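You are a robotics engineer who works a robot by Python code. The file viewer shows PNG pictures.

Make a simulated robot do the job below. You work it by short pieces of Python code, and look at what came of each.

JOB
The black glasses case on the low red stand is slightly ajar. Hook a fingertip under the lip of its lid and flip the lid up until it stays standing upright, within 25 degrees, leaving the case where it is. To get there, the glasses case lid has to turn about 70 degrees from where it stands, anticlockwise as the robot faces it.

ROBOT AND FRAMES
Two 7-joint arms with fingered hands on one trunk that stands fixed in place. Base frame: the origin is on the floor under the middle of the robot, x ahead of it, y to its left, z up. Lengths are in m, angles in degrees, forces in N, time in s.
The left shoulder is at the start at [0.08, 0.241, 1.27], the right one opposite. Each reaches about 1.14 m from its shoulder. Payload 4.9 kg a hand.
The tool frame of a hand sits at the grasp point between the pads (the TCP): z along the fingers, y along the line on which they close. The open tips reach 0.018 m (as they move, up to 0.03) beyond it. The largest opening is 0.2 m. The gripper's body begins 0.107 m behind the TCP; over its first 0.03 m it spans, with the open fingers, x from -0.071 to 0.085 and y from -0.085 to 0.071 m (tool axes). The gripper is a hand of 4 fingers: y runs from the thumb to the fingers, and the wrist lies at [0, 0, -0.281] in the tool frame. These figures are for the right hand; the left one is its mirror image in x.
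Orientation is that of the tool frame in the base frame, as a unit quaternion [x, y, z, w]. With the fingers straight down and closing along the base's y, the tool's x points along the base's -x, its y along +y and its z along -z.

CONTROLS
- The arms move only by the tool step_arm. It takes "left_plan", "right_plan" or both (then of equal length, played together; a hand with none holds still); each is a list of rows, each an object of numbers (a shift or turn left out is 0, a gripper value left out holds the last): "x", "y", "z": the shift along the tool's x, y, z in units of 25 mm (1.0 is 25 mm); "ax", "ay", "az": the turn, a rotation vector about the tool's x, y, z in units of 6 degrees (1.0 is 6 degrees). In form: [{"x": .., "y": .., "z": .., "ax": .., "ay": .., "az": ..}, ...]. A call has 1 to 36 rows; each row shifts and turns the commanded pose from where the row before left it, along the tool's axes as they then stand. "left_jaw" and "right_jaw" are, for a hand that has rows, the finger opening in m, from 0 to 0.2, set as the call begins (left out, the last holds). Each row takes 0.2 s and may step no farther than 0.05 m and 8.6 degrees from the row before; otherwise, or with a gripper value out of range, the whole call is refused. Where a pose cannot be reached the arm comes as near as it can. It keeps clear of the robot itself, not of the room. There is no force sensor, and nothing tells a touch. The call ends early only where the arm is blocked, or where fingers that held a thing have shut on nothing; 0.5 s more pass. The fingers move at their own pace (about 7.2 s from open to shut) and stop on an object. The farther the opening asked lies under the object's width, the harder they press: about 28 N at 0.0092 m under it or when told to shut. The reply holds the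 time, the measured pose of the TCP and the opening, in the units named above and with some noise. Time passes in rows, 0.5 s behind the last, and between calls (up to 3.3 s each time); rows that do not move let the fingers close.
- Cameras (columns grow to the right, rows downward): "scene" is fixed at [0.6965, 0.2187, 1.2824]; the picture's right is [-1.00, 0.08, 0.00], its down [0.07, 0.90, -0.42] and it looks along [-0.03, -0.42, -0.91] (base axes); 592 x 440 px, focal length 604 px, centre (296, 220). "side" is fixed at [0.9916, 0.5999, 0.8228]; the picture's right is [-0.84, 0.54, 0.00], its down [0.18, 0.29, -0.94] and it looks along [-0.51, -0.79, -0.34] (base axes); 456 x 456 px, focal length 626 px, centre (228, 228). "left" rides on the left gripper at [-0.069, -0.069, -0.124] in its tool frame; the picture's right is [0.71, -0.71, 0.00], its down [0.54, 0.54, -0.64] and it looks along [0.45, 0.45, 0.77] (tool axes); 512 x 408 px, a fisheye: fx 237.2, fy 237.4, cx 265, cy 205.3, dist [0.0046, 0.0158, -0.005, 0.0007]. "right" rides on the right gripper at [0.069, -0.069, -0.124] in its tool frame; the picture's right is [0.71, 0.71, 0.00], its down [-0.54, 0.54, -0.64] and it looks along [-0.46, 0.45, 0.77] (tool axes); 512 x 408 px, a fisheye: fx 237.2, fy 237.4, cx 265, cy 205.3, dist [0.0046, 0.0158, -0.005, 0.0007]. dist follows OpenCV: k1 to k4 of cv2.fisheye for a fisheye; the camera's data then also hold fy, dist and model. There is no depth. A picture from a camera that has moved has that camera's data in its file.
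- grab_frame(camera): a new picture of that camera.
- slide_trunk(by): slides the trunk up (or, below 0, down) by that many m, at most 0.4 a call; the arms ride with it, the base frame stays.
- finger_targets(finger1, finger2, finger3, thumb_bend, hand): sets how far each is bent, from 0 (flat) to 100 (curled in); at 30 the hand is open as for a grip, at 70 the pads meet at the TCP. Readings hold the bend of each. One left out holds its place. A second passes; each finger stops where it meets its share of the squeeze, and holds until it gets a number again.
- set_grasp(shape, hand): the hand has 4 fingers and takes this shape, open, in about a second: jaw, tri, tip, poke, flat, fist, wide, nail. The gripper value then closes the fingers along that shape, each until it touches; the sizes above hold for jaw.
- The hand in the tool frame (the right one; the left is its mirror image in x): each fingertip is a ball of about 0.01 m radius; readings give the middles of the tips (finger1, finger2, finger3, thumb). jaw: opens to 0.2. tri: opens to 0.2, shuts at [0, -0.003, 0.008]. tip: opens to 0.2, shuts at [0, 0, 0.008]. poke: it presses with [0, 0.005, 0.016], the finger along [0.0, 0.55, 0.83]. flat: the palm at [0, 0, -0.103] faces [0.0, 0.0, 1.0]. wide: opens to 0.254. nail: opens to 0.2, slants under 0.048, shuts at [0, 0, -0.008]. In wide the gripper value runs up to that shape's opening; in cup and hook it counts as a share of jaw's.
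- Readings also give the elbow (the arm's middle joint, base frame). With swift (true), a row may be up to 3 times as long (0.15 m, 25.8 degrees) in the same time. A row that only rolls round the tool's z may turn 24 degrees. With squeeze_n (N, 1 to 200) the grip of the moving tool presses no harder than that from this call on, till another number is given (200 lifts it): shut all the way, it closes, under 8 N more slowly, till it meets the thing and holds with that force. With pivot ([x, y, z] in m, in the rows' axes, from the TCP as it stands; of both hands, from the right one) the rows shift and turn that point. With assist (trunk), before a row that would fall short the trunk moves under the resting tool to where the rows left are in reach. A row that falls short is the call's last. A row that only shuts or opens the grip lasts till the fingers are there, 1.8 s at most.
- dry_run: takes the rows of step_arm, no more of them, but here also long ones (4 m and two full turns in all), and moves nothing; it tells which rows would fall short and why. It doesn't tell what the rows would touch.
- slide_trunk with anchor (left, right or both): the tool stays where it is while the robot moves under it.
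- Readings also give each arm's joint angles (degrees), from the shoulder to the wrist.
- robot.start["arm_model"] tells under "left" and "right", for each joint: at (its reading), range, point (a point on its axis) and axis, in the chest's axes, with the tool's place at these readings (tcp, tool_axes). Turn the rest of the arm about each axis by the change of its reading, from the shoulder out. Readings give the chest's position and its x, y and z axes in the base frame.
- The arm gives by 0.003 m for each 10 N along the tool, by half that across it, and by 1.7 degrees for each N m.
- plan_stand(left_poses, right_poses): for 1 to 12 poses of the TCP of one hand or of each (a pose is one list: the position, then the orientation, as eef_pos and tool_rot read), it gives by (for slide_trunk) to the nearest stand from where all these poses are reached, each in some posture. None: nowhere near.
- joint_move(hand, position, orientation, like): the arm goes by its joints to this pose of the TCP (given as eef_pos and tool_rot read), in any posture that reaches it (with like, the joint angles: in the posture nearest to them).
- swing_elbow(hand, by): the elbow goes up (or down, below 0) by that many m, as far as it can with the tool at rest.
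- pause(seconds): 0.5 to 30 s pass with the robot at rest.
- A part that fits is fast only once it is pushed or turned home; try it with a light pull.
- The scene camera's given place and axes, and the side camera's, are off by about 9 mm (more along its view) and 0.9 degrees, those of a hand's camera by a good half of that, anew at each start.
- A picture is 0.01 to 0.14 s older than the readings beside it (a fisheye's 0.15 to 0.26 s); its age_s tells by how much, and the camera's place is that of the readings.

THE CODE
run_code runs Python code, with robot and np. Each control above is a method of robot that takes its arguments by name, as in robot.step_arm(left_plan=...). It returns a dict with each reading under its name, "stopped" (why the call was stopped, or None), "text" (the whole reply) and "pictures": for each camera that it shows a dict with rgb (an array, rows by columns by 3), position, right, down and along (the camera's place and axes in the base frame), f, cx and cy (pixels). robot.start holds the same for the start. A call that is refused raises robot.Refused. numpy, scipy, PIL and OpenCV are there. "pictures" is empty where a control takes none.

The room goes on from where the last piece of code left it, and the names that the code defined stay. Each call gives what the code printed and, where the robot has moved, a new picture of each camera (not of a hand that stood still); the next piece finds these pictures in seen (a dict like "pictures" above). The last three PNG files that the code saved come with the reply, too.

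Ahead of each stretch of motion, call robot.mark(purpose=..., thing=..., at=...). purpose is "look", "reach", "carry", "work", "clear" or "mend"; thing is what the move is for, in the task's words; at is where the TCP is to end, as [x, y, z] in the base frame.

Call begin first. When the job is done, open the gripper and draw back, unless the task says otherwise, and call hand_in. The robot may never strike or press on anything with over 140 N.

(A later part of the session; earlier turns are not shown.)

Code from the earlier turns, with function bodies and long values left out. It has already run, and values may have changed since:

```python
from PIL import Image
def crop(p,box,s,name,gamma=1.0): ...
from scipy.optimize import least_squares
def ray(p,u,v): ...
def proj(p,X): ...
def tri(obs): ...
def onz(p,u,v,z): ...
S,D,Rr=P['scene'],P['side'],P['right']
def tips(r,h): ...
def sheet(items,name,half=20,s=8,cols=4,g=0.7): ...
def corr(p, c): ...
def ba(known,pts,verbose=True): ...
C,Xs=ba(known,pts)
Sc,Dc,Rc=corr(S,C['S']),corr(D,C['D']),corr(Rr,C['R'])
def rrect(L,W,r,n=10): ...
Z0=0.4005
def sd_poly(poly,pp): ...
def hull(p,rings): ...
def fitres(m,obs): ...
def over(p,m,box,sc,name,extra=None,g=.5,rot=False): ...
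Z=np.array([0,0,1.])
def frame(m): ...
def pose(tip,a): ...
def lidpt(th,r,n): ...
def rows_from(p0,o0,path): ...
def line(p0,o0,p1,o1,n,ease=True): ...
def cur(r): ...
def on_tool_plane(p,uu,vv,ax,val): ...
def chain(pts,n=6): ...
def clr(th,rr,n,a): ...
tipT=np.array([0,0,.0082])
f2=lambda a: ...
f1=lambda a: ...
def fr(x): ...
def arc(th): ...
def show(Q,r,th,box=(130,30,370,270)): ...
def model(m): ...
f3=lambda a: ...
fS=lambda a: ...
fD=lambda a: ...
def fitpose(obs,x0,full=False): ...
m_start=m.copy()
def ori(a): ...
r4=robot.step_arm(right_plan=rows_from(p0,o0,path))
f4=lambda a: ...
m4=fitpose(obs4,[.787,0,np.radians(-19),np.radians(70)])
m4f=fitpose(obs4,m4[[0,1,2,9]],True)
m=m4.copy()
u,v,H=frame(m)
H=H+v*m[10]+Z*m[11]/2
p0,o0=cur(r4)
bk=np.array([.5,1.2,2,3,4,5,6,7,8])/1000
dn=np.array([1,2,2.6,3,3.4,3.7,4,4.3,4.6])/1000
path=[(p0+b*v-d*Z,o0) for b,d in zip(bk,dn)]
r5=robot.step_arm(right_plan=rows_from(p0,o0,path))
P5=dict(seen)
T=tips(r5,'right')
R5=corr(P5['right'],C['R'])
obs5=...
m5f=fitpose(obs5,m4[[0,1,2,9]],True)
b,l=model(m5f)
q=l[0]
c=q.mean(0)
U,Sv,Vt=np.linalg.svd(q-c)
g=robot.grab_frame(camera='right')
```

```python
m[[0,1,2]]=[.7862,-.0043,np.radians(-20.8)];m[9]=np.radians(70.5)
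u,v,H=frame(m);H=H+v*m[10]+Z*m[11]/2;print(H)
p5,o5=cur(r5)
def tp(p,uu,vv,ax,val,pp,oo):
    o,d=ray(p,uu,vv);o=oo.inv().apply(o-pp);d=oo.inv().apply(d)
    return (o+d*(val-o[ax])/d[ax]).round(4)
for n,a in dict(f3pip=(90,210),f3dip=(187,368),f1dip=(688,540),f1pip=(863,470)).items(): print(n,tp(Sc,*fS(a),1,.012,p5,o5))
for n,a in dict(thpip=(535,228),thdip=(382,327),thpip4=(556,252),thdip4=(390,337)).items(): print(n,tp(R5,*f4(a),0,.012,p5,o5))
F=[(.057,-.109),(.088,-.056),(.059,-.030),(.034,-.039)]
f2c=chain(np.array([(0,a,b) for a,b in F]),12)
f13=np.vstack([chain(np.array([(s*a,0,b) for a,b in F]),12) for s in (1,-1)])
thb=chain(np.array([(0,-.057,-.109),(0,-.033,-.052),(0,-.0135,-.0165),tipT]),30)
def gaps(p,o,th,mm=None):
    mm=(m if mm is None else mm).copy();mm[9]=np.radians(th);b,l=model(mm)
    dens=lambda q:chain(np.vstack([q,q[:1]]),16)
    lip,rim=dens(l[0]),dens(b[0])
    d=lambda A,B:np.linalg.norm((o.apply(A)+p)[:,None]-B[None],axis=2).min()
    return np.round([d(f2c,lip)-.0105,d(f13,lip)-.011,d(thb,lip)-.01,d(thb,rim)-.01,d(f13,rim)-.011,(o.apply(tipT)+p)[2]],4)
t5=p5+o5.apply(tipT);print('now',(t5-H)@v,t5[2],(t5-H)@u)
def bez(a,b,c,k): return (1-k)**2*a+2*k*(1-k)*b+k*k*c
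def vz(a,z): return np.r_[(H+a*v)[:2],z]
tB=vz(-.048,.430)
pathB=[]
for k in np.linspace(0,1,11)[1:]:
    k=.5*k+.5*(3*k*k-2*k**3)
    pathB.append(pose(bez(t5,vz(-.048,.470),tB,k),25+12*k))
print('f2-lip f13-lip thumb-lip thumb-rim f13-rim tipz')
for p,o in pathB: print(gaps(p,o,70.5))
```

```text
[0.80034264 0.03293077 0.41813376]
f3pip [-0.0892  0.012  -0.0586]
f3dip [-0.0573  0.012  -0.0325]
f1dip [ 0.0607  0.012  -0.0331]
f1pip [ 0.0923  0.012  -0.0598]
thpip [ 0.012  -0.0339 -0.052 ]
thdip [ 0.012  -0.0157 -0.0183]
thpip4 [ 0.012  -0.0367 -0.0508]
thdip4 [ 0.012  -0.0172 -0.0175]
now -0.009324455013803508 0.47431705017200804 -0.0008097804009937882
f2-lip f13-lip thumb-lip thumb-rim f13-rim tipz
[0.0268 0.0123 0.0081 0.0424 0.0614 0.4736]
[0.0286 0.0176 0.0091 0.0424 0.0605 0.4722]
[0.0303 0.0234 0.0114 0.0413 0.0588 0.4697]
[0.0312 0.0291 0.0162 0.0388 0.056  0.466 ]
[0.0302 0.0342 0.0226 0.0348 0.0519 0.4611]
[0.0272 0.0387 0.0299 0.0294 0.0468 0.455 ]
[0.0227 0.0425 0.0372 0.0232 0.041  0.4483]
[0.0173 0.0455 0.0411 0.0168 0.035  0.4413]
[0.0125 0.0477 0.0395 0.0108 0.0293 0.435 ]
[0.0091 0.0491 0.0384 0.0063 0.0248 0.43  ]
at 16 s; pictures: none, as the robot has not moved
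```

```python
robot.mark(purpose="mend",thing="base of the glasses case, to hold it down",at=[float(x) for x in pathB[-1][0]])
r6=robot.step_arm(right_plan=rows_from(p5,o5,pathB));print(r6['text'],pathB[-1][0],tips(r6,'right')[3])
```

```text
clock: 18.5
left_eef_pos: [0.6042, 0.2513, 0.5336]
left_tool_rot: [-0.001, 1.0, 0.0, -0.001]
left_opening: 0.1998
left_shape: jaw
left_bend: [30.0, 30.0, 30.0, 30.0]
left_fingertips: [[-0.1103, 0.0011, 0.0077], [-0.0007, 0.11, 0.0073], [0.1096, -0.0002, 0.009], [0.0001, -0.1108, 0.0077]]
left_joint angles: [-4.0, 11.6, 5.8, 103.5, -1.3, -114.9, 87.8]
left_elbow: [0.2112, 0.2358, 0.6795]
right_eef_pos: [0.7812, -0.0193, 0.4351]
right_tool_rot: [0.183, 0.875, 0.438, 0.092]
right_opening: 0.0
right_shape: poke
right_bend: [75.0, 75.0, 75.0, 79.0]
right_fingertips: [[0.033, -0.0001, -0.0393], [-0.0002, 0.0344, -0.0394], [-0.034, -0.0004, -0.038], [-0.0003, 0.0002, 0.0082]]
right_joint angles: [-13.0, 23.1, 19.1, 58.6, 46.6, -68.3, -85.7]
right_elbow: [0.2872, -0.2078, 0.7134]
right joints allow a turn about the tool's z of: [310.0, -90.0]
trunk travel left (down, up): [-0.128, 0.712]
chest position: [0.0042, -0.0006, 1.1093]
chest axes: [[1.0, 0.0, -0.004], [0.0, 1.0, -0.0002], [0.004, 0.0002, 1.0]] [ 0.78069308 -0.01794951  0.43493488] [ 0.78415902 -0.01329784  0.43034729]
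at 19 s; pictures: scene, right, side
```

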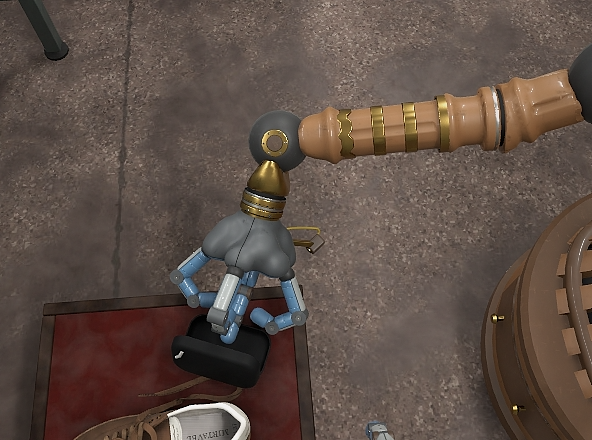

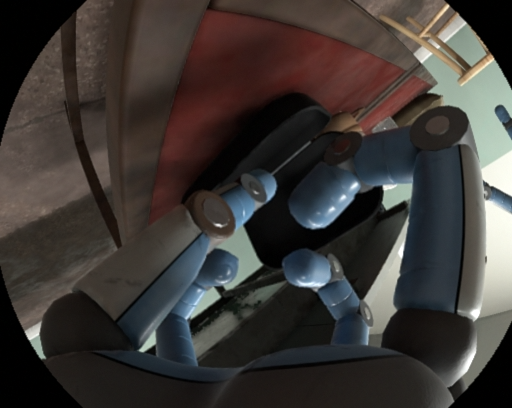

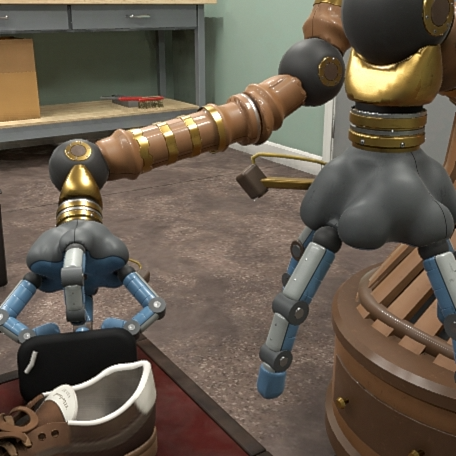

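```python
P6=dict(seen);show(P6,r6,70.5,box=(130,70,400,340))
```

```text
at 19 s; pictures: a.png, b.png, c.png
```

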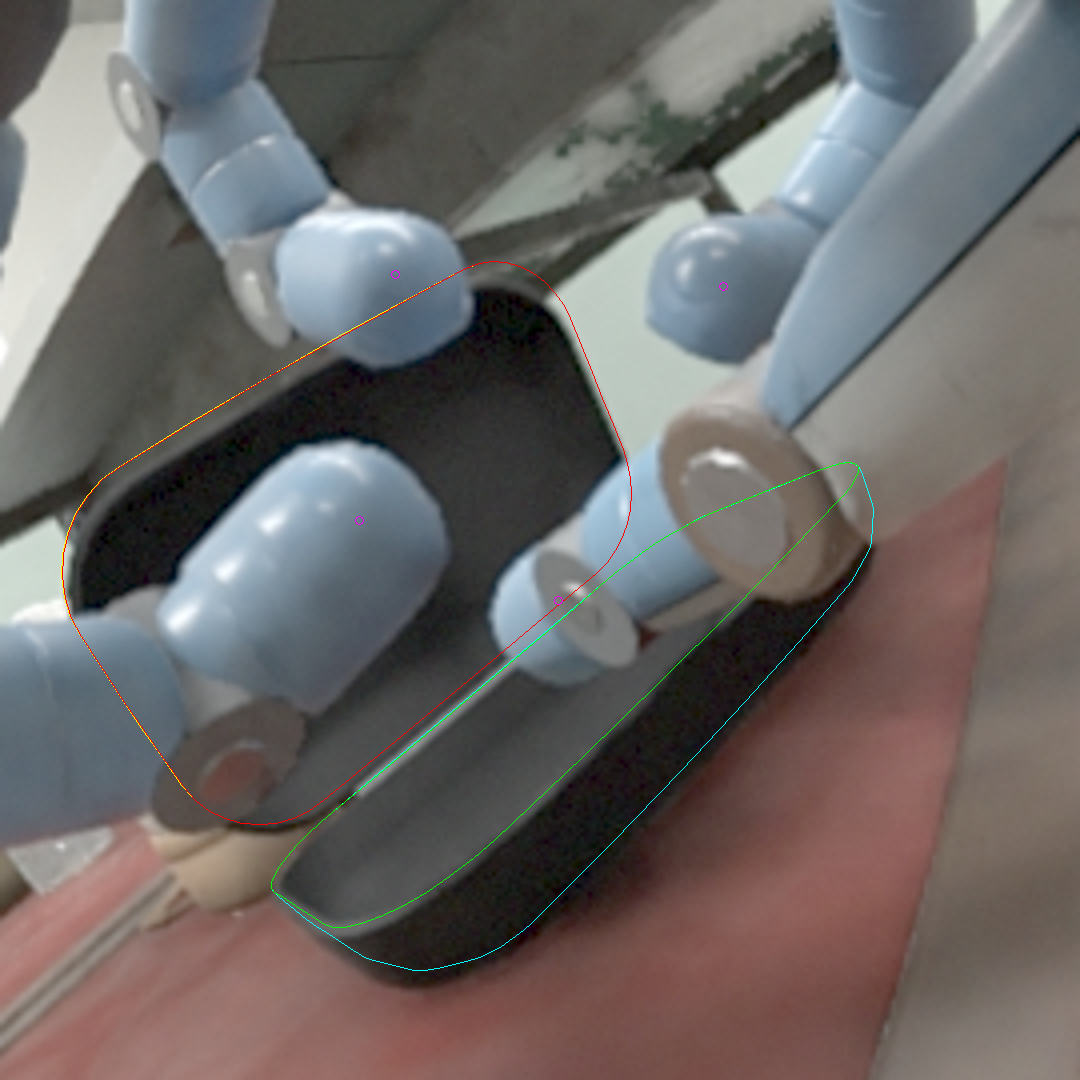

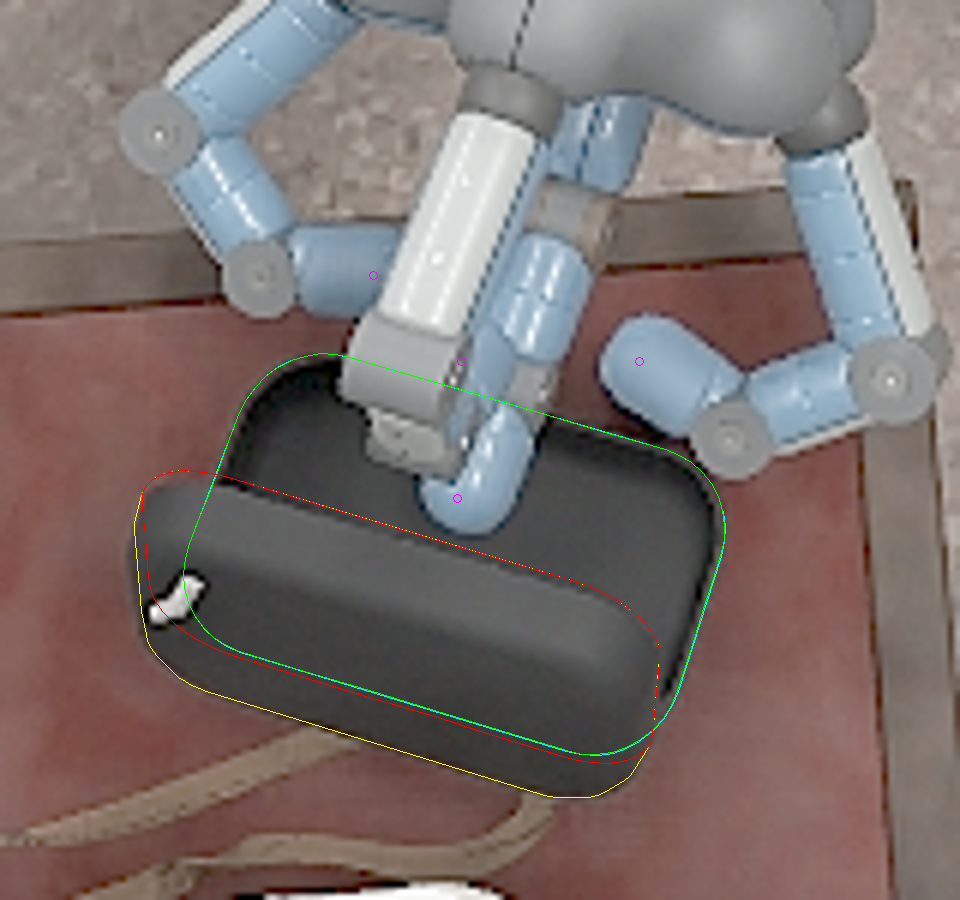

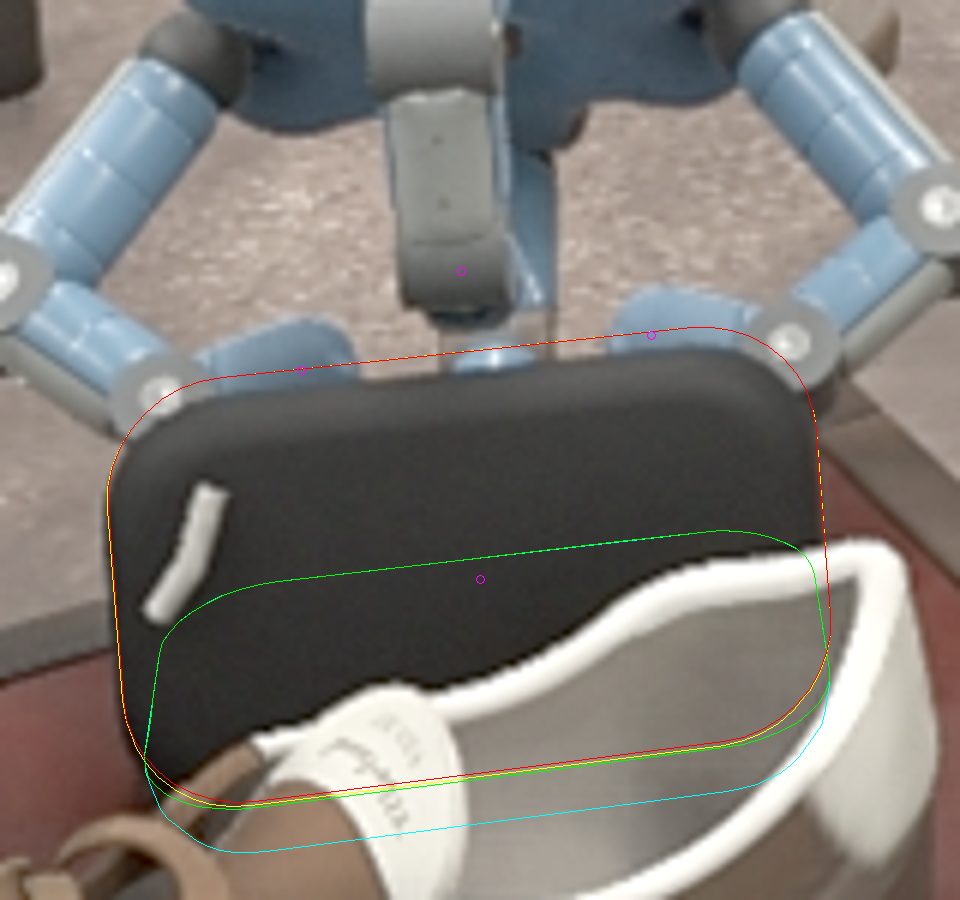

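```python
R6=corr(P6['right'],C['R']);f6=lambda a:np.array([400,340])-np.array(a)/4
obs6=[(R6,'rim',f6([(360,790),(440,722),(505,665),(273,885),(340,932),(440,885),(560,785),(750,603)])),
(R6,'lip',f6([(270,828),(340,797),(66,590),(100,490),(200,415),(330,345),(500,268),(565,318),(620,450)])),
(Sc,'sil',fS([(127,550),(143,500),(185,483),(245,402),(320,361),(600,433),(690,465),(724,530),(680,690),(635,778),(580,798),(400,752),(230,702),(150,650)])),
(Sc,'lip',fS([(250,492),(400,533),(560,580)])),
(Dc,'sil',fD([(107,520),(135,440),(200,401),(400,377),(600,356),(710,347),(785,378),(815,445),(826,520),(122,700)]))]
def mk(x):
    mm=m[:12].copy();mm[[0,1,2,9,4,6]]=x;mm[8]=.010;return mm
s=least_squares(lambda x:fitres(mk(x),obs6)[:-1],m[[0,1,2,9,4,6]],x_scale=[.01,.01,.1,.1,.01,.01]);m6=mk(s.x);print(s.x.round(4),np.degrees(s.x[2:4]),np.sqrt((s.fun**2).mean()))
m=m6;u,v,H=frame(m);H=H+v*m[10]+Z*m[11]/2
p6,o6=cur(r6);print('now',gaps(p6,o6,np.degrees(m[9])))
fdir=tipT-np.array([0,-.0145,-.0175]);fdir/=np.linalg.norm(fdir)
cT=tipT-.023*fdir+.010*np.array([0,-fdir[2],fdir[1]])   # point on the finger's underside
rimP=H-(m[4]+m[10]-.002)*v;rimP[2]=Z0+m[6]
def hold(a,press=.002,fw=0):
    o=ori(a);return rimP-press*Z-fw*v-o.apply(cT),o
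def lidang(p,o):
    for th in np.arange(100,60,-.5):
        if gaps(p,o,th)[0]<0: return th
for a in (40,44,48,52,56,60,63,66):
    p,o=hold(a);th=lidang(p,o);print(a,th,gaps(p,o,max(th or 0,71)),'dip z',(o.apply([0,.059,-.031])+p)[2].round(4))
```

```text
[ 0.7856 -0.0053 -0.3561  1.2745  0.0731  0.0171] [-20.40273851  73.02167531] 0.8970390573009346
now [0.0124 0.05   0.0376 0.0065 0.025  0.4302]
40 65.5 [ 0.0056  0.0512  0.0385 -0.0012  0.018   0.4212] dip z 0.4916
44 70.5 [ 4.000e-04  4.920e-02  3.820e-02 -1.100e-03  1.790e-02  4.195e-01] dip z 0.4892
48 75.0 [-1.000e-04  5.050e-02  3.820e-02 -9.000e-04  1.780e-02  4.178e-01] dip z 0.4864
52 79.5 [-4.00e-04  5.18e-02  3.84e-02 -7.00e-04  1.76e-02  4.16e-01] dip z 0.4832
56 84.5 [-4.000e-04  5.300e-02  3.880e-02 -5.000e-04  1.730e-02  4.143e-01] dip z 0.4798
60 89.5 [-7.000e-04  5.360e-02  3.940e-02 -3.000e-04  1.700e-02  4.125e-01] dip z 0.476
63 94.0 [-1.000e-04  5.410e-02  4.000e-02 -2.000e-04  1.670e-02  4.112e-01] dip z 0.4729
66 98.0 [-5.000e-04  5.390e-02  4.060e-02 -1.000e-04  1.630e-02  4.099e-01] dip z 0.4698
at 19 s; pictures: none, as the robot has not moved
```

```python
path=line(p6,o6,*hold(42,.003),4,ease=False)
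for k in np.linspace(0,1,12)[1:]:
    path.append(hold(42+16*k,.003-.0007*k,.009*k))
robot.mark(purpose="work",thing="glasses case lid",at=[float(x) for x in path[-1][0]])
r7=robot.step_arm(right_plan=rows_from(p6,o6,path));print(r7['text'],path[-1][0],tips(r7,'right')[3])
```

```text
clock: 22.0
left_eef_pos: [0.6041, 0.2514, 0.5336]
left_tool_rot: [-0.001, 1.0, 0.0, -0.001]
left_opening: 0.1998
left_shape: jaw
left_bend: [30.0, 30.0, 30.0, 30.0]
left_fingertips: [[-0.1103, 0.0011, 0.0077], [-0.0007, 0.11, 0.0073], [0.1096, -0.0002, 0.009], [0.0001, -0.1108, 0.0077]]
left_joint angles: [-4.0, 11.6, 5.8, 103.4, -1.3, -114.8, 87.8]
left_elbow: [0.2112, 0.2358, 0.6795]
right_eef_pos: [0.7792, -0.024, 0.4235]
right_tool_rot: [0.196, 0.942, 0.268, 0.057]
right_opening: 0.0
right_shape: poke
right_bend: [75.0, 75.0, 75.0, 79.0]
right_fingertips: [[0.033, -0.0001, -0.0393], [-0.0002, 0.0344, -0.0394], [-0.034, -0.0004, -0.038], [-0.0002, -0.0003, 0.0091]]
right_joint angles: [-16.0, 26.4, 14.8, 61.4, 22.9, -73.5, -68.6]
right_elbow: [0.3073, -0.1879, 0.7268]
right joints allow a turn about the tool's z of: [300.0, -110.0]
trunk travel left (down, up): [-0.128, 0.712]
chest position: [0.0033, 0.0007, 1.1097]
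chest axes: [[1.0, -0.0001, -0.0033], [0.0001, 1.0, -0.0006], [0.0033, 0.0006, 1.0]] [ 0.77865782 -0.02717726  0.42005312] [ 0.78121341 -0.01992618  0.41560759]
at 22 s; pictures: scene, right, side
```

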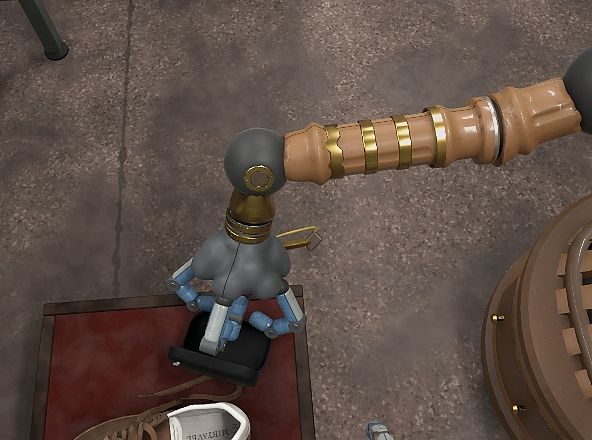

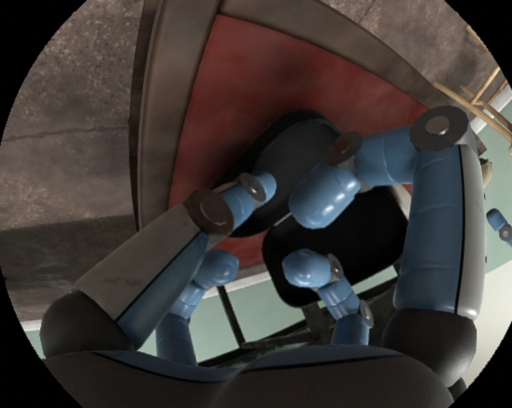

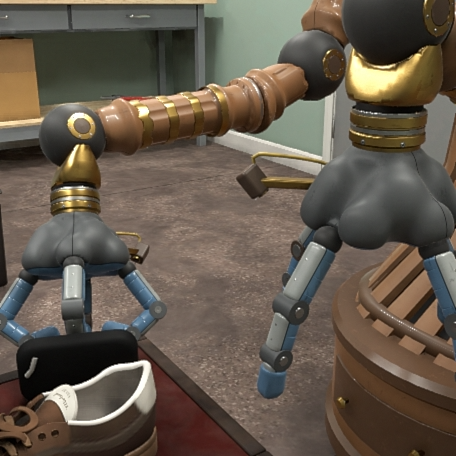

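```python
P7=dict(seen);m=m6.copy();m[:2]-=.009*v[:2];show(P7,r7,87,box=(130,70,400,340))
```

```text
at 22 s; pictures: a.png, b.png, c.png
```

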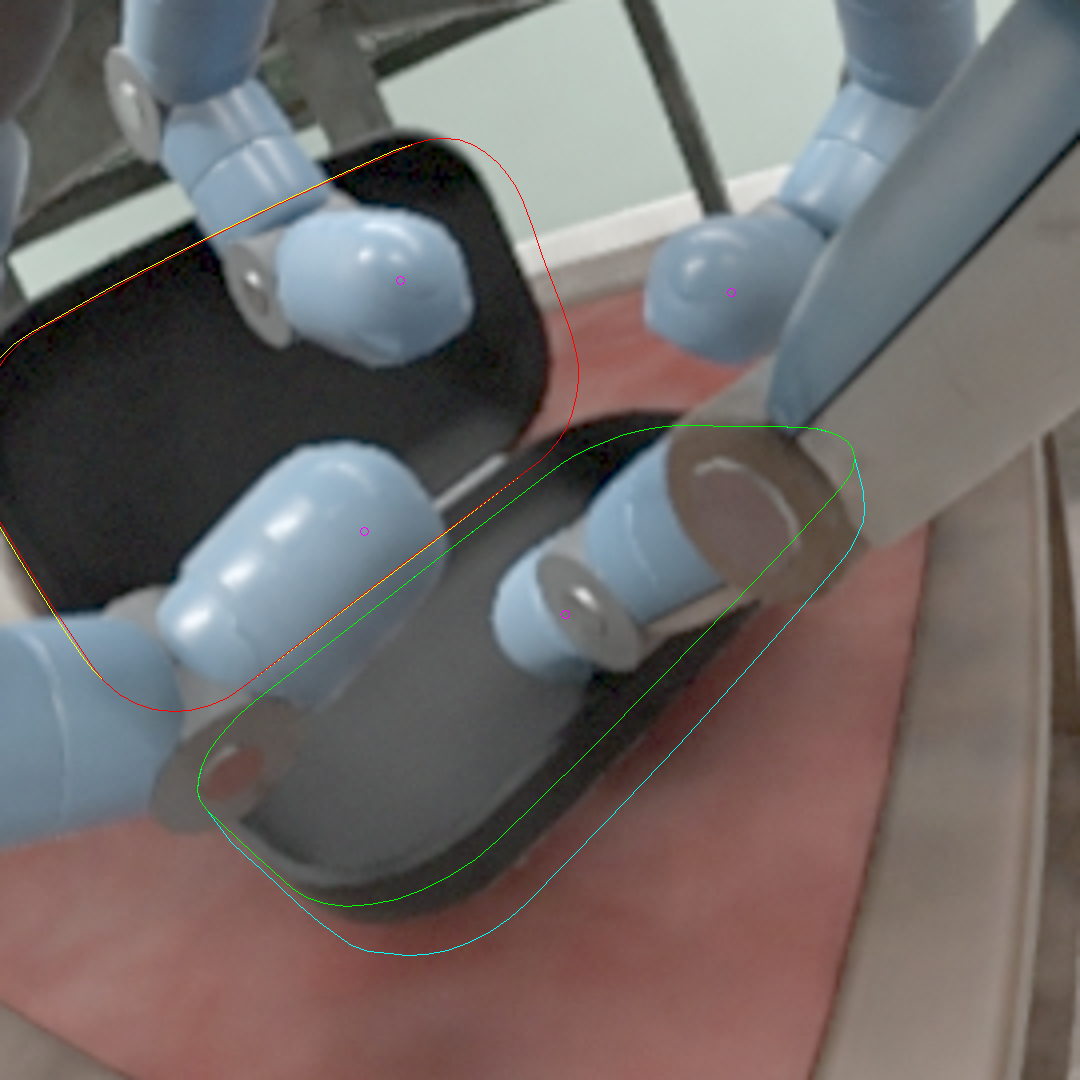

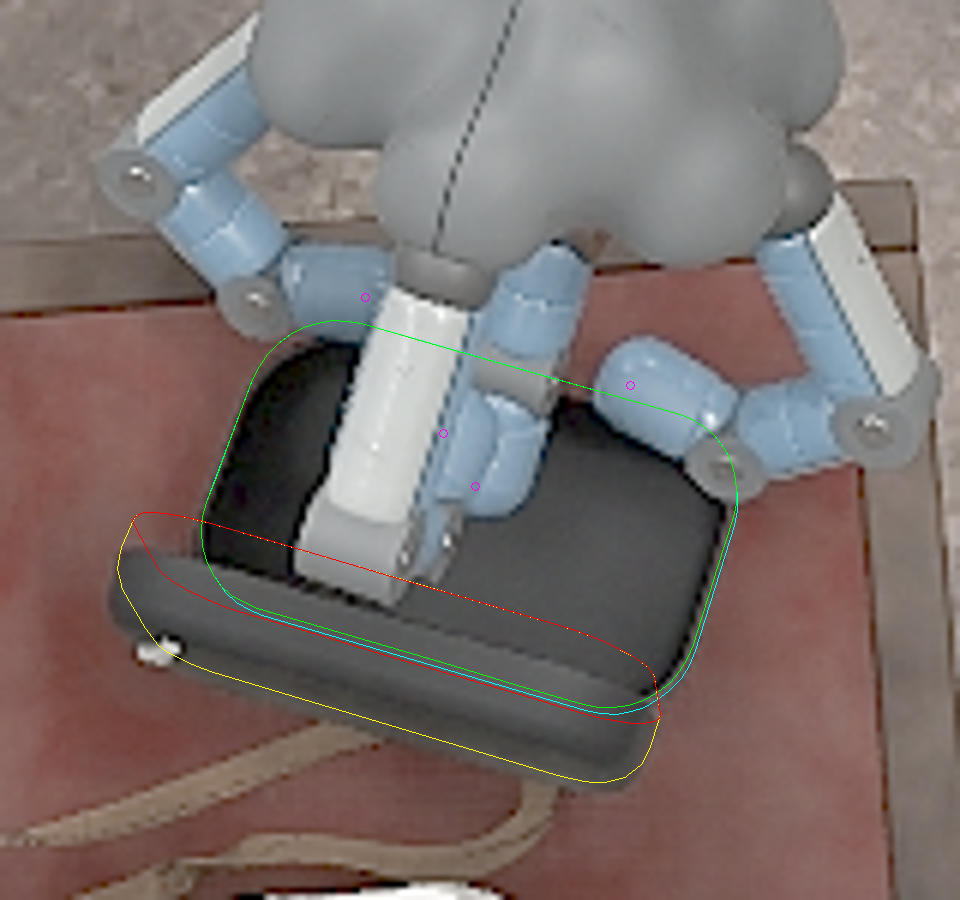

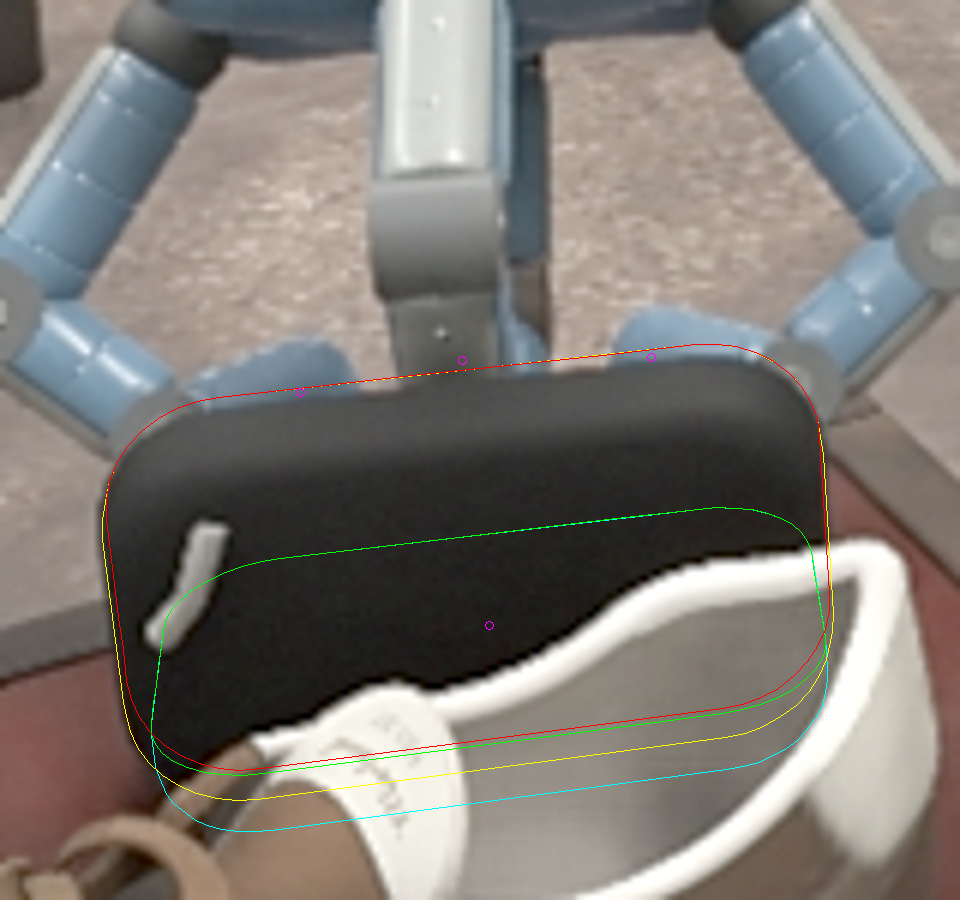

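```python
p7,o7=cur(r7);end=p7-.12*v+.11*Z
path=[]
for k in np.linspace(0,1,11)[1:]:
    k=.3*k+.7*(3*k*k-2*k**3)
    path.append((bez(p7,p7-.012*v+.05*Z,end,k),o7))
for p,o in path[:5]: print(gaps(p,o,89,m6))
robot.mark(purpose="clear",thing="glasses case",at=[float(x) for x in end])
r8=robot.step_arm(right_plan=rows_from(p7,o7,path));print(r8['stopped'],r8['right_eef_pos'])
```

```text
[0.0109 0.0613 0.046  0.0031 0.0256 0.4215]
[0.0166 0.0646 0.0502 0.0088 0.0343 0.43  ]
[0.026  0.0709 0.0592 0.0155 0.0464 0.4412]
[0.0408 0.081  0.0736 0.0269 0.0616 0.4545]
[0.0606 0.0961 0.0825 0.0435 0.0798 0.469 ]
None [0.7358, -0.1408, 0.5297]
at 24 s; pictures: scene, right, side
```

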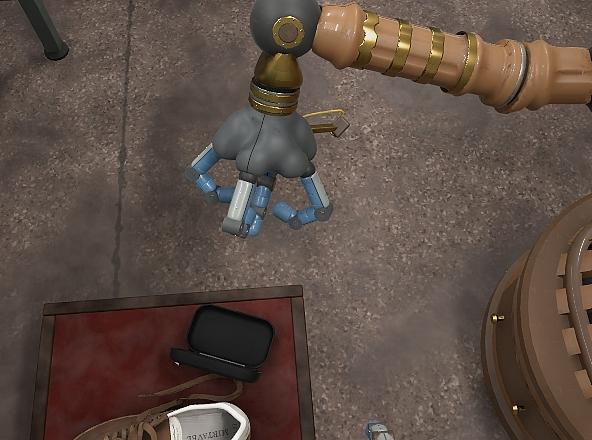

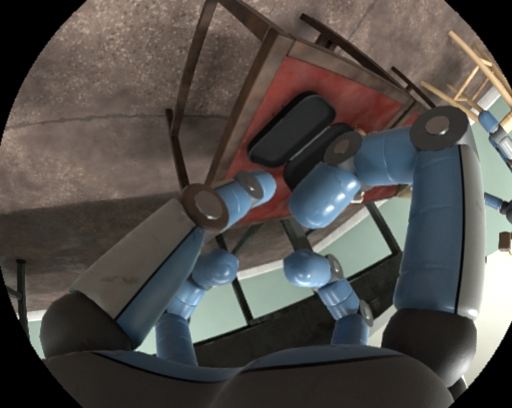

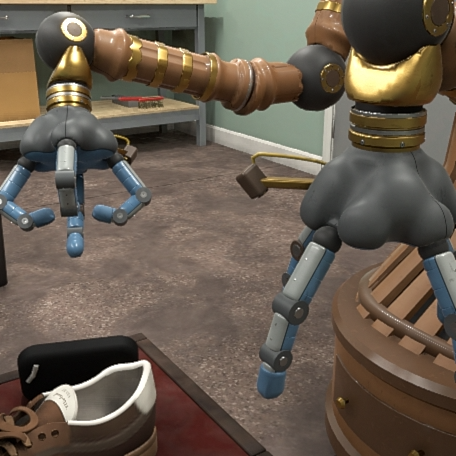

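```python
P8=dict(seen);m=m6.copy();m[:2]-=.004*v[:2];show(P8,r8,89,box=(190,70,380,260))
```

```text
at 24 s; pictures: a.png, b.png, c.png
```

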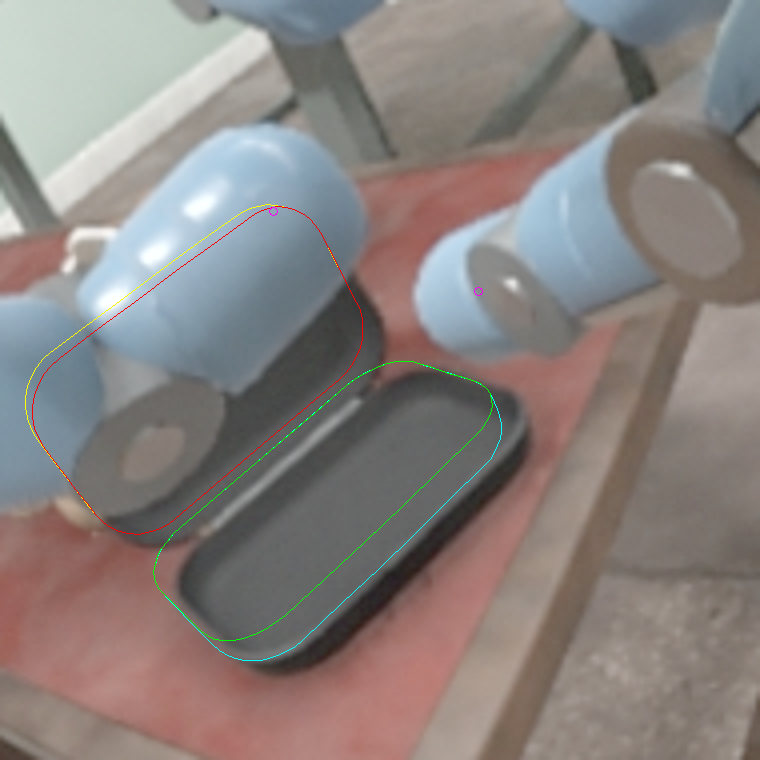

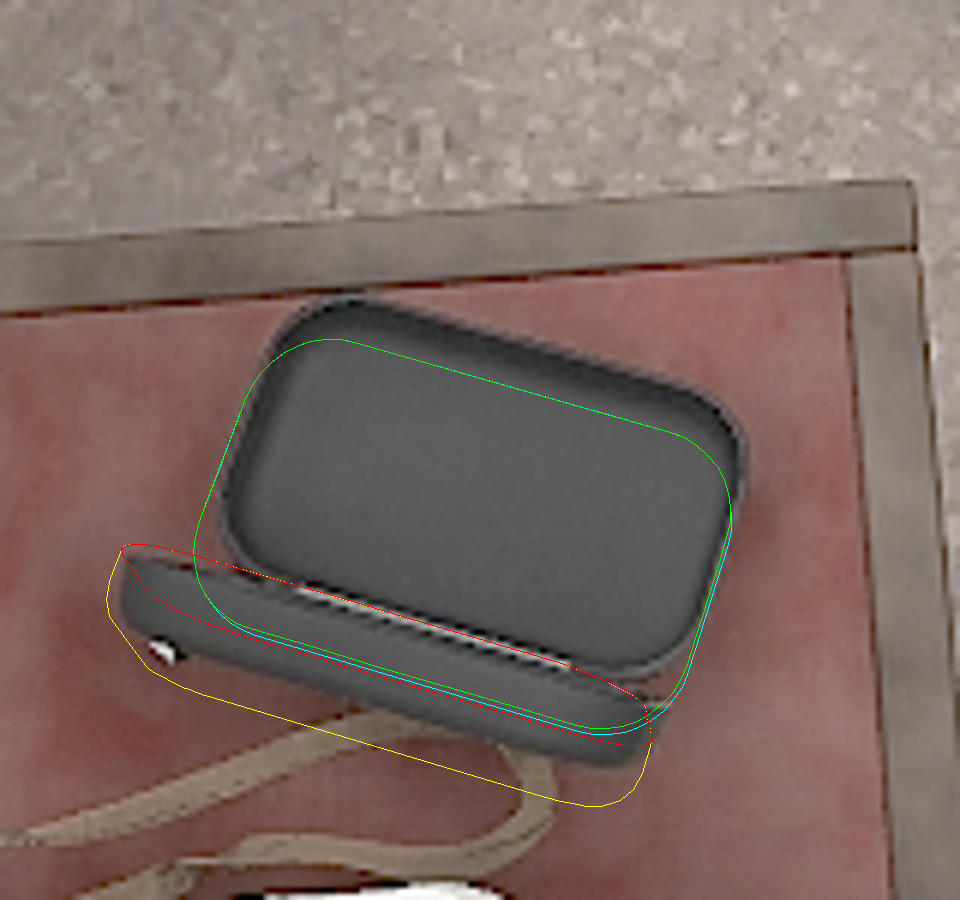

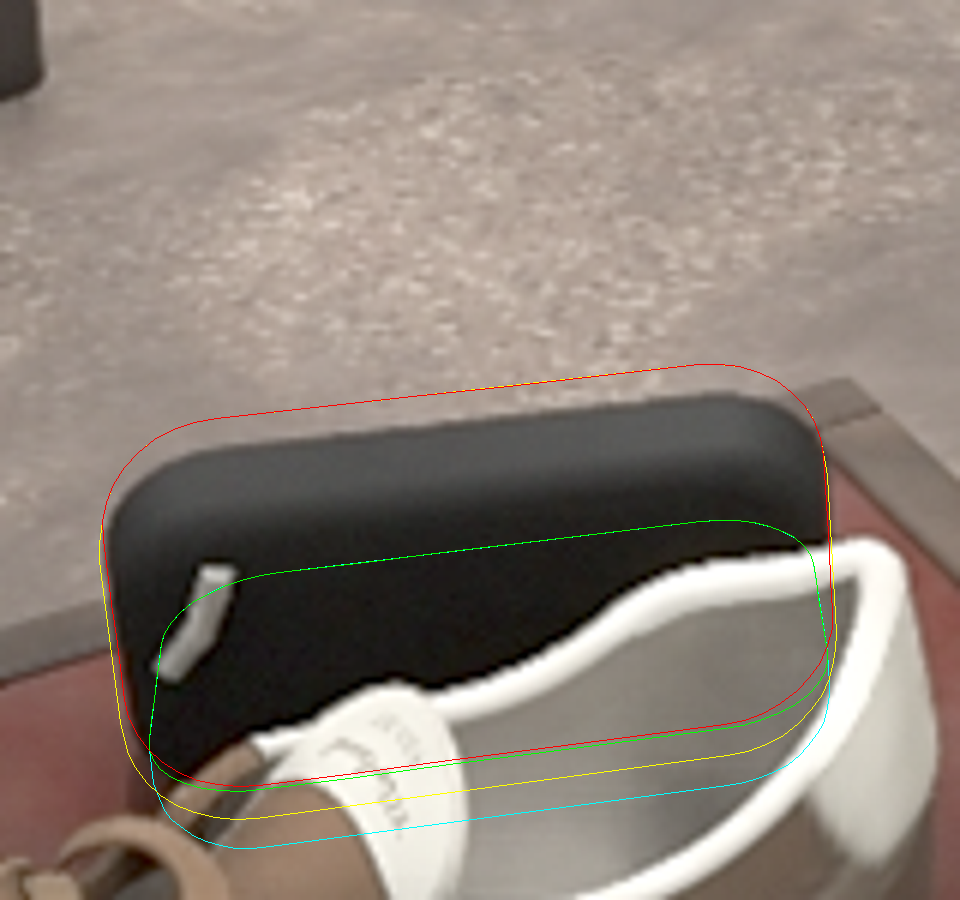

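```python
R8=corr(P8['right'],C['R']);f8=lambda a:np.array([380,260])-np.array(a)/4
obs8=[(R8,'rim',f8([(215,528),(290,460),(360,400),(430,366),(505,388),(528,425),(440,520),(340,615),(260,661),(200,628),(174,580)])),
(R8,'lip',f8([(155,547),(200,528),(384,345),(365,290),(110,527)])),
(Sc,'rim',fS([(350,293),(285,325),(245,410),(217,500),(245,565),(310,591),(560,664),(625,677),(700,630),(748,460),(700,385),(520,335)])),
(Sc,'sil',fS([(121,590),(135,560),(140,635),(250,672),(420,720),(600,767),(645,752),(661,720)])),
(Dc,'sil',fD([(105,550),(130,490),(200,451),(400,426),(600,403),(720,393),(790,412),(826,470),(832,530),(125,720)]))]
m8=fitpose(obs8,[.780,-.02,np.radians(-20.5),np.radians(100)])
m8f=fitpose(obs8,m8[[0,1,2,9]],True)
print('shift',m8[:2]-m_start[:2],np.linalg.norm(m8[:2]-m_start[:2]),np.degrees(m8[2]-m_start[2]))
gs=robot.grab_frame(camera='scene')['pictures']['scene'];gd=robot.grab_frame(camera='side')['pictures']['side']
over(corr(gs,C['S']),m8,(150,255,310,405),6,'b.png');over(corr(gd,C['D']),m8,(0,270,160,420),6,'c.png')
Image.fromarray(np.vstack([S['rgb'][280:440,30:330],gs['rgb'][280:440,30:330]])).resize((900,960),Image.BICUBIC).save('a.png')
```

```text
[ 0.7794 -0.0222 -0.3553  1.8034] [-20.4 103.3] rms 0.87
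[ 0.7801 -0.0215 -0.3521  1.7812 -0.0064 -0.003  -0.0018] [-20.2 102.1  -0.4  -0.2] rms 0.71
shift [-0.0075352  -0.00597304] 0.009615426494476609 3.077656227771027
at 24 s; pictures: b.png, c.png, a.png
```

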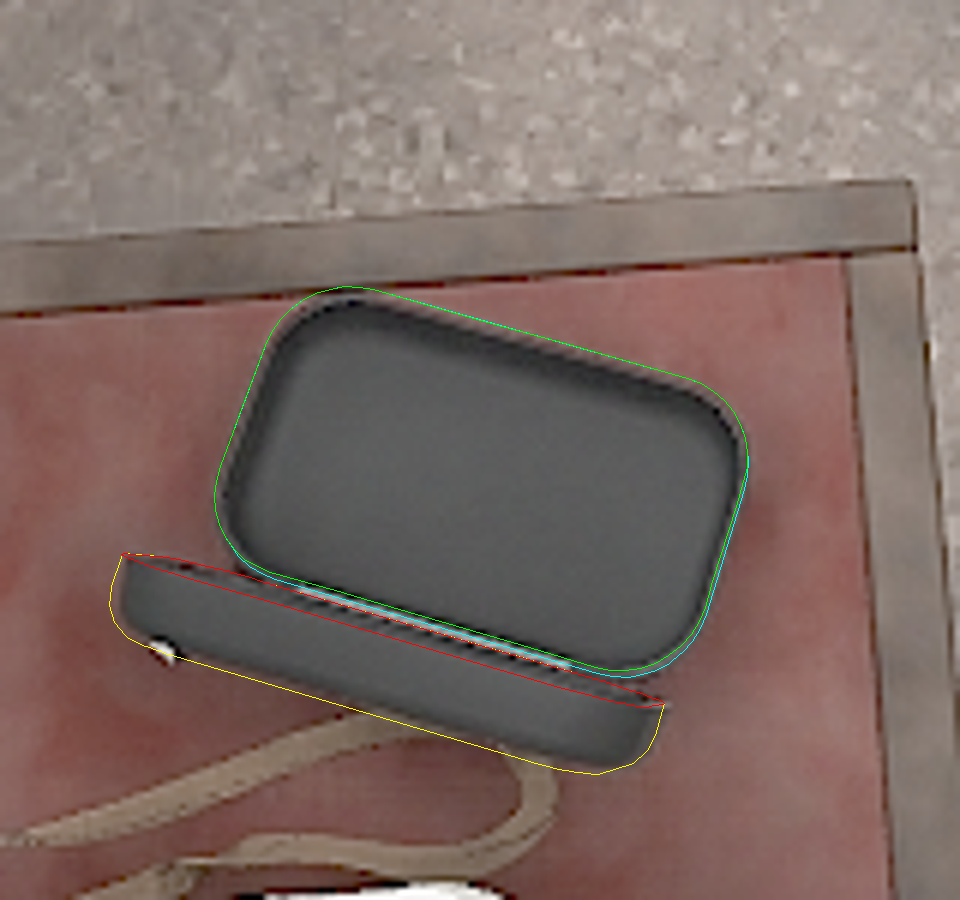

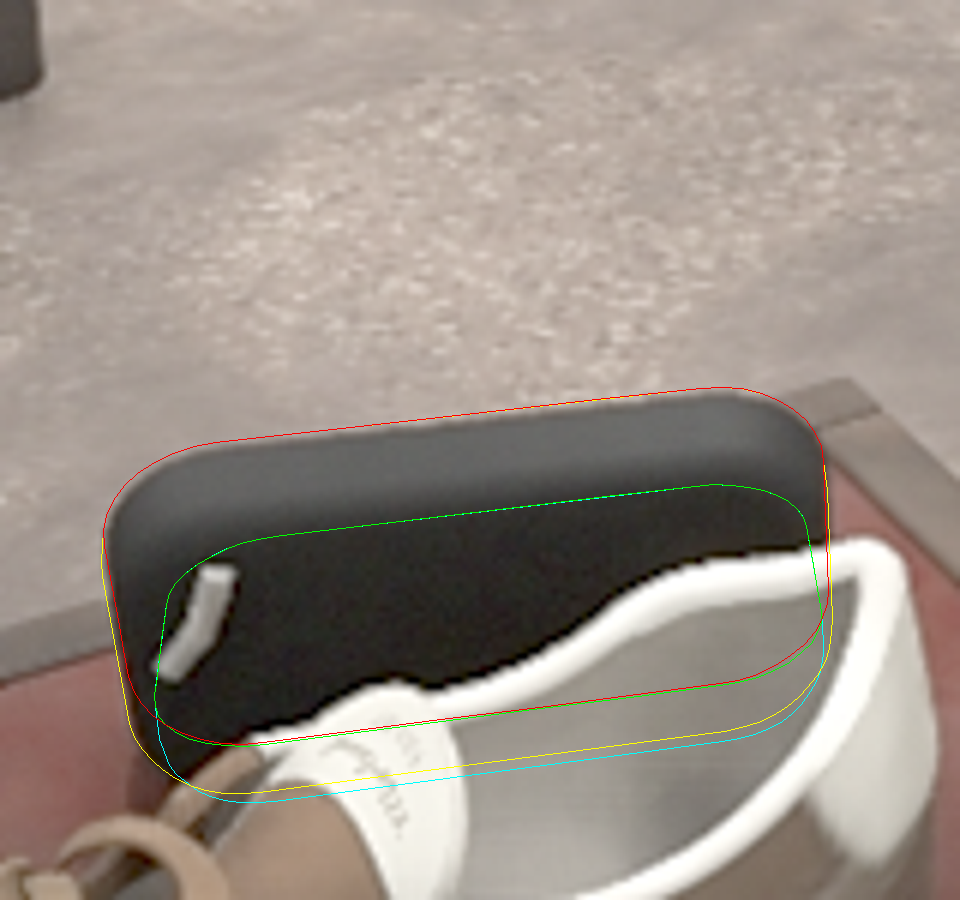

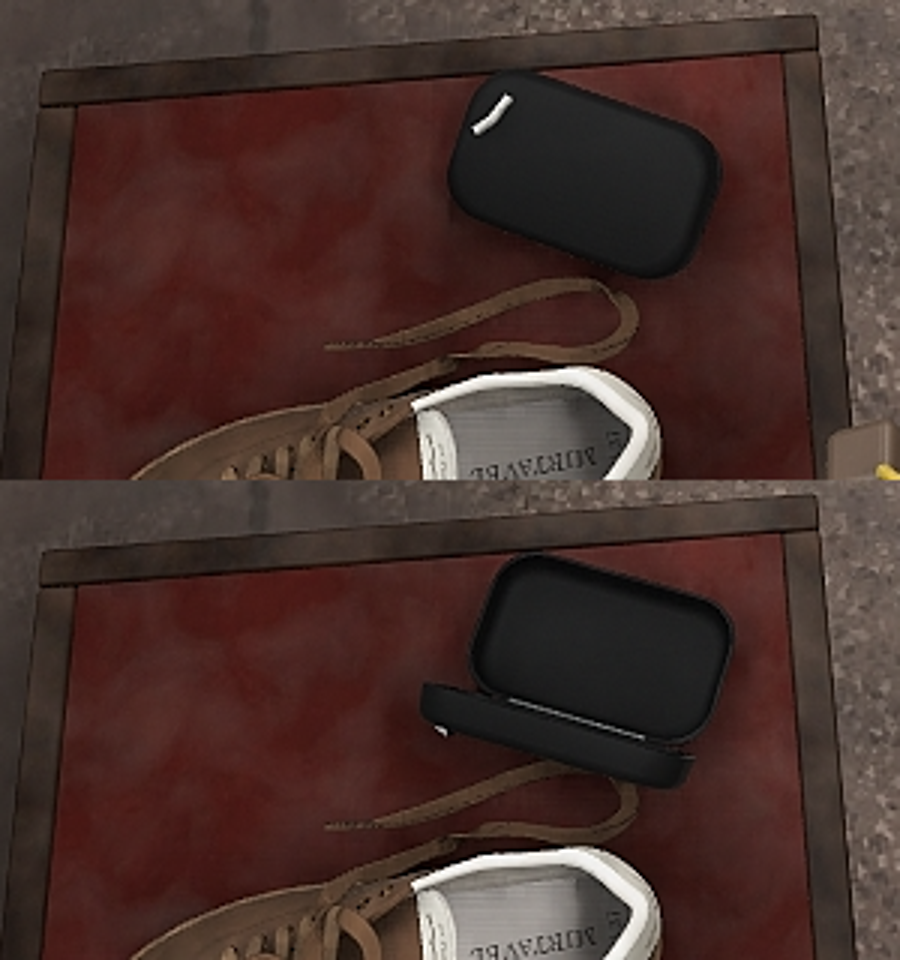

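```python
robot.mark(purpose="clear",thing="glasses case",at=[float(x) for x in r8['right_eef_pos']])
r9=robot.set_grasp(shape="jaw",hand="right");r9=robot.pause(seconds=2);print(r9['right_opening'],tips(r9,'right').round(3))
gs2=robot.grab_frame(camera='scene')['pictures']['scene'];gd2=robot.grab_frame(camera='side')['pictures']['side']
over(corr(gs2,C['S']),m8,(150,255,310,405),6,'b.png');over(corr(gd2,C['D']),m8,(0,270,160,420),6,'c.png')
```

```text
0.1995 [[ 0.637 -0.092  0.522]
 [ 0.775 -0.051  0.581]
 [ 0.838 -0.18   0.523]
 [ 0.701 -0.222  0.465]]
at 27 s; pictures: scene, right, side, b.png, c.png
```

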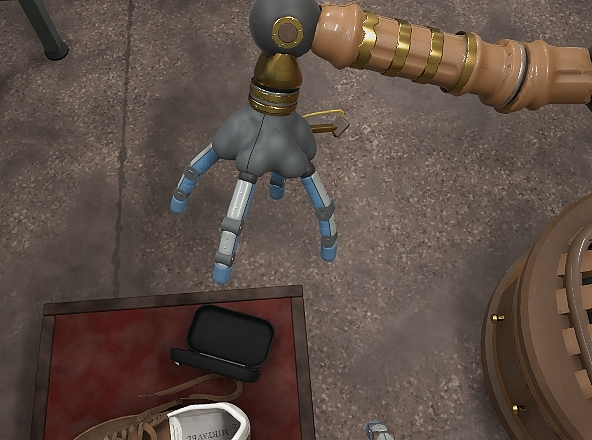

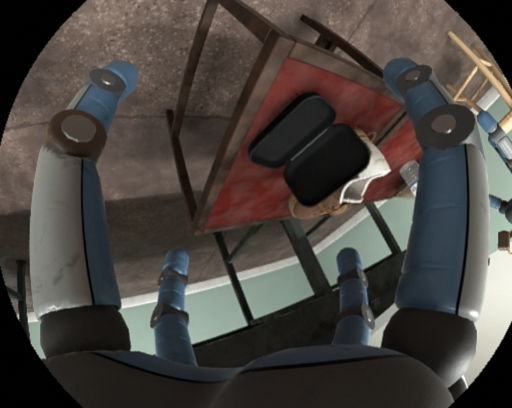

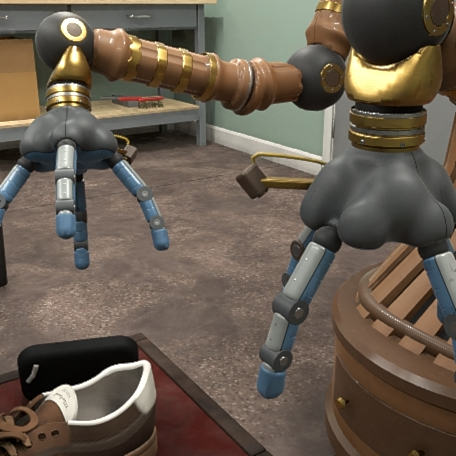

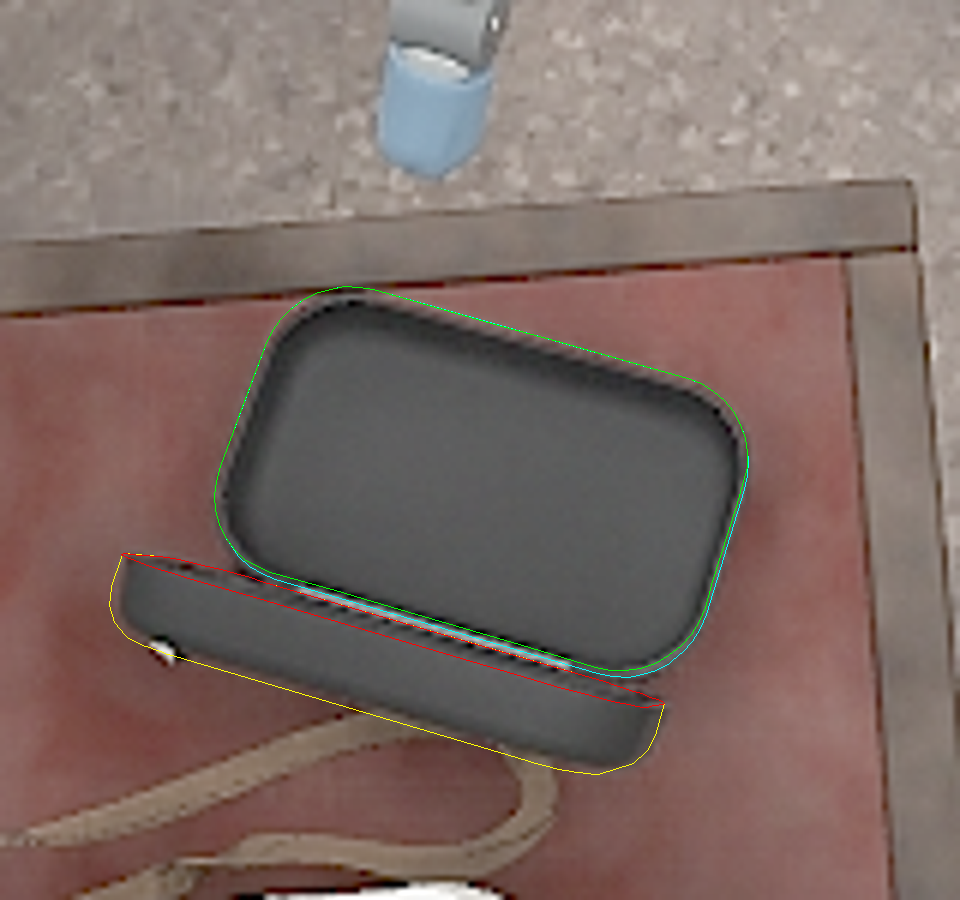

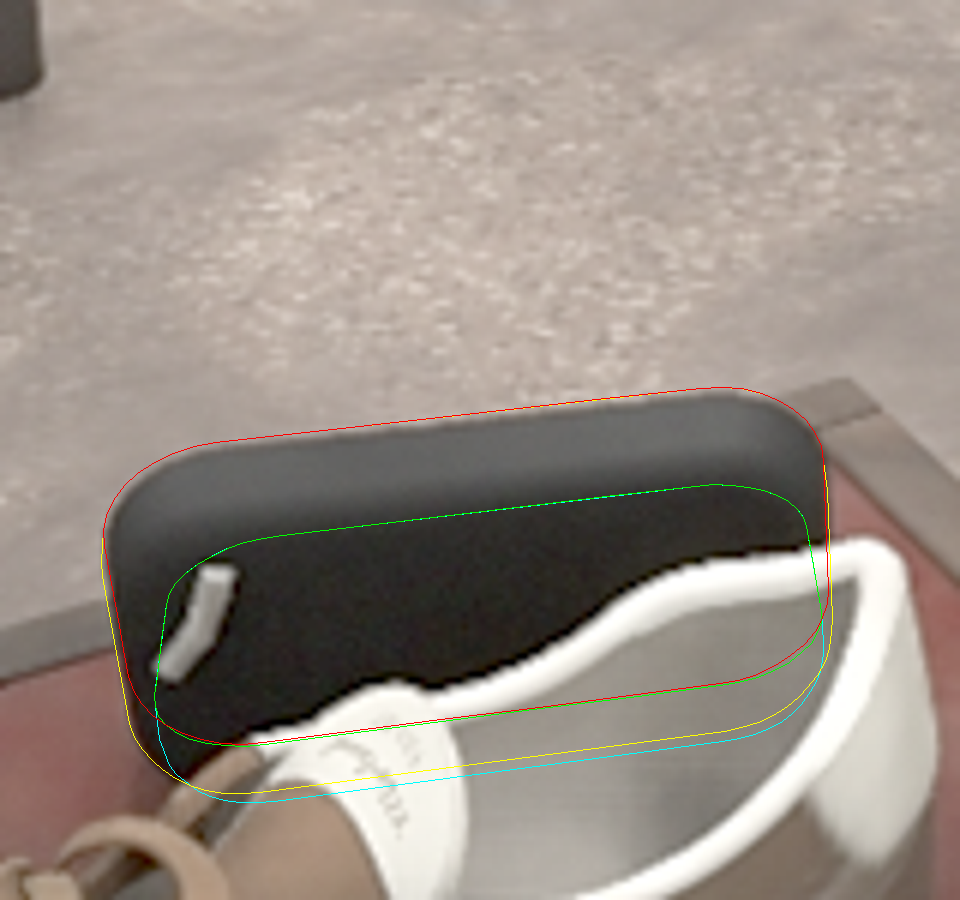

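Request:
hand_in()

```text
Handed in.
```

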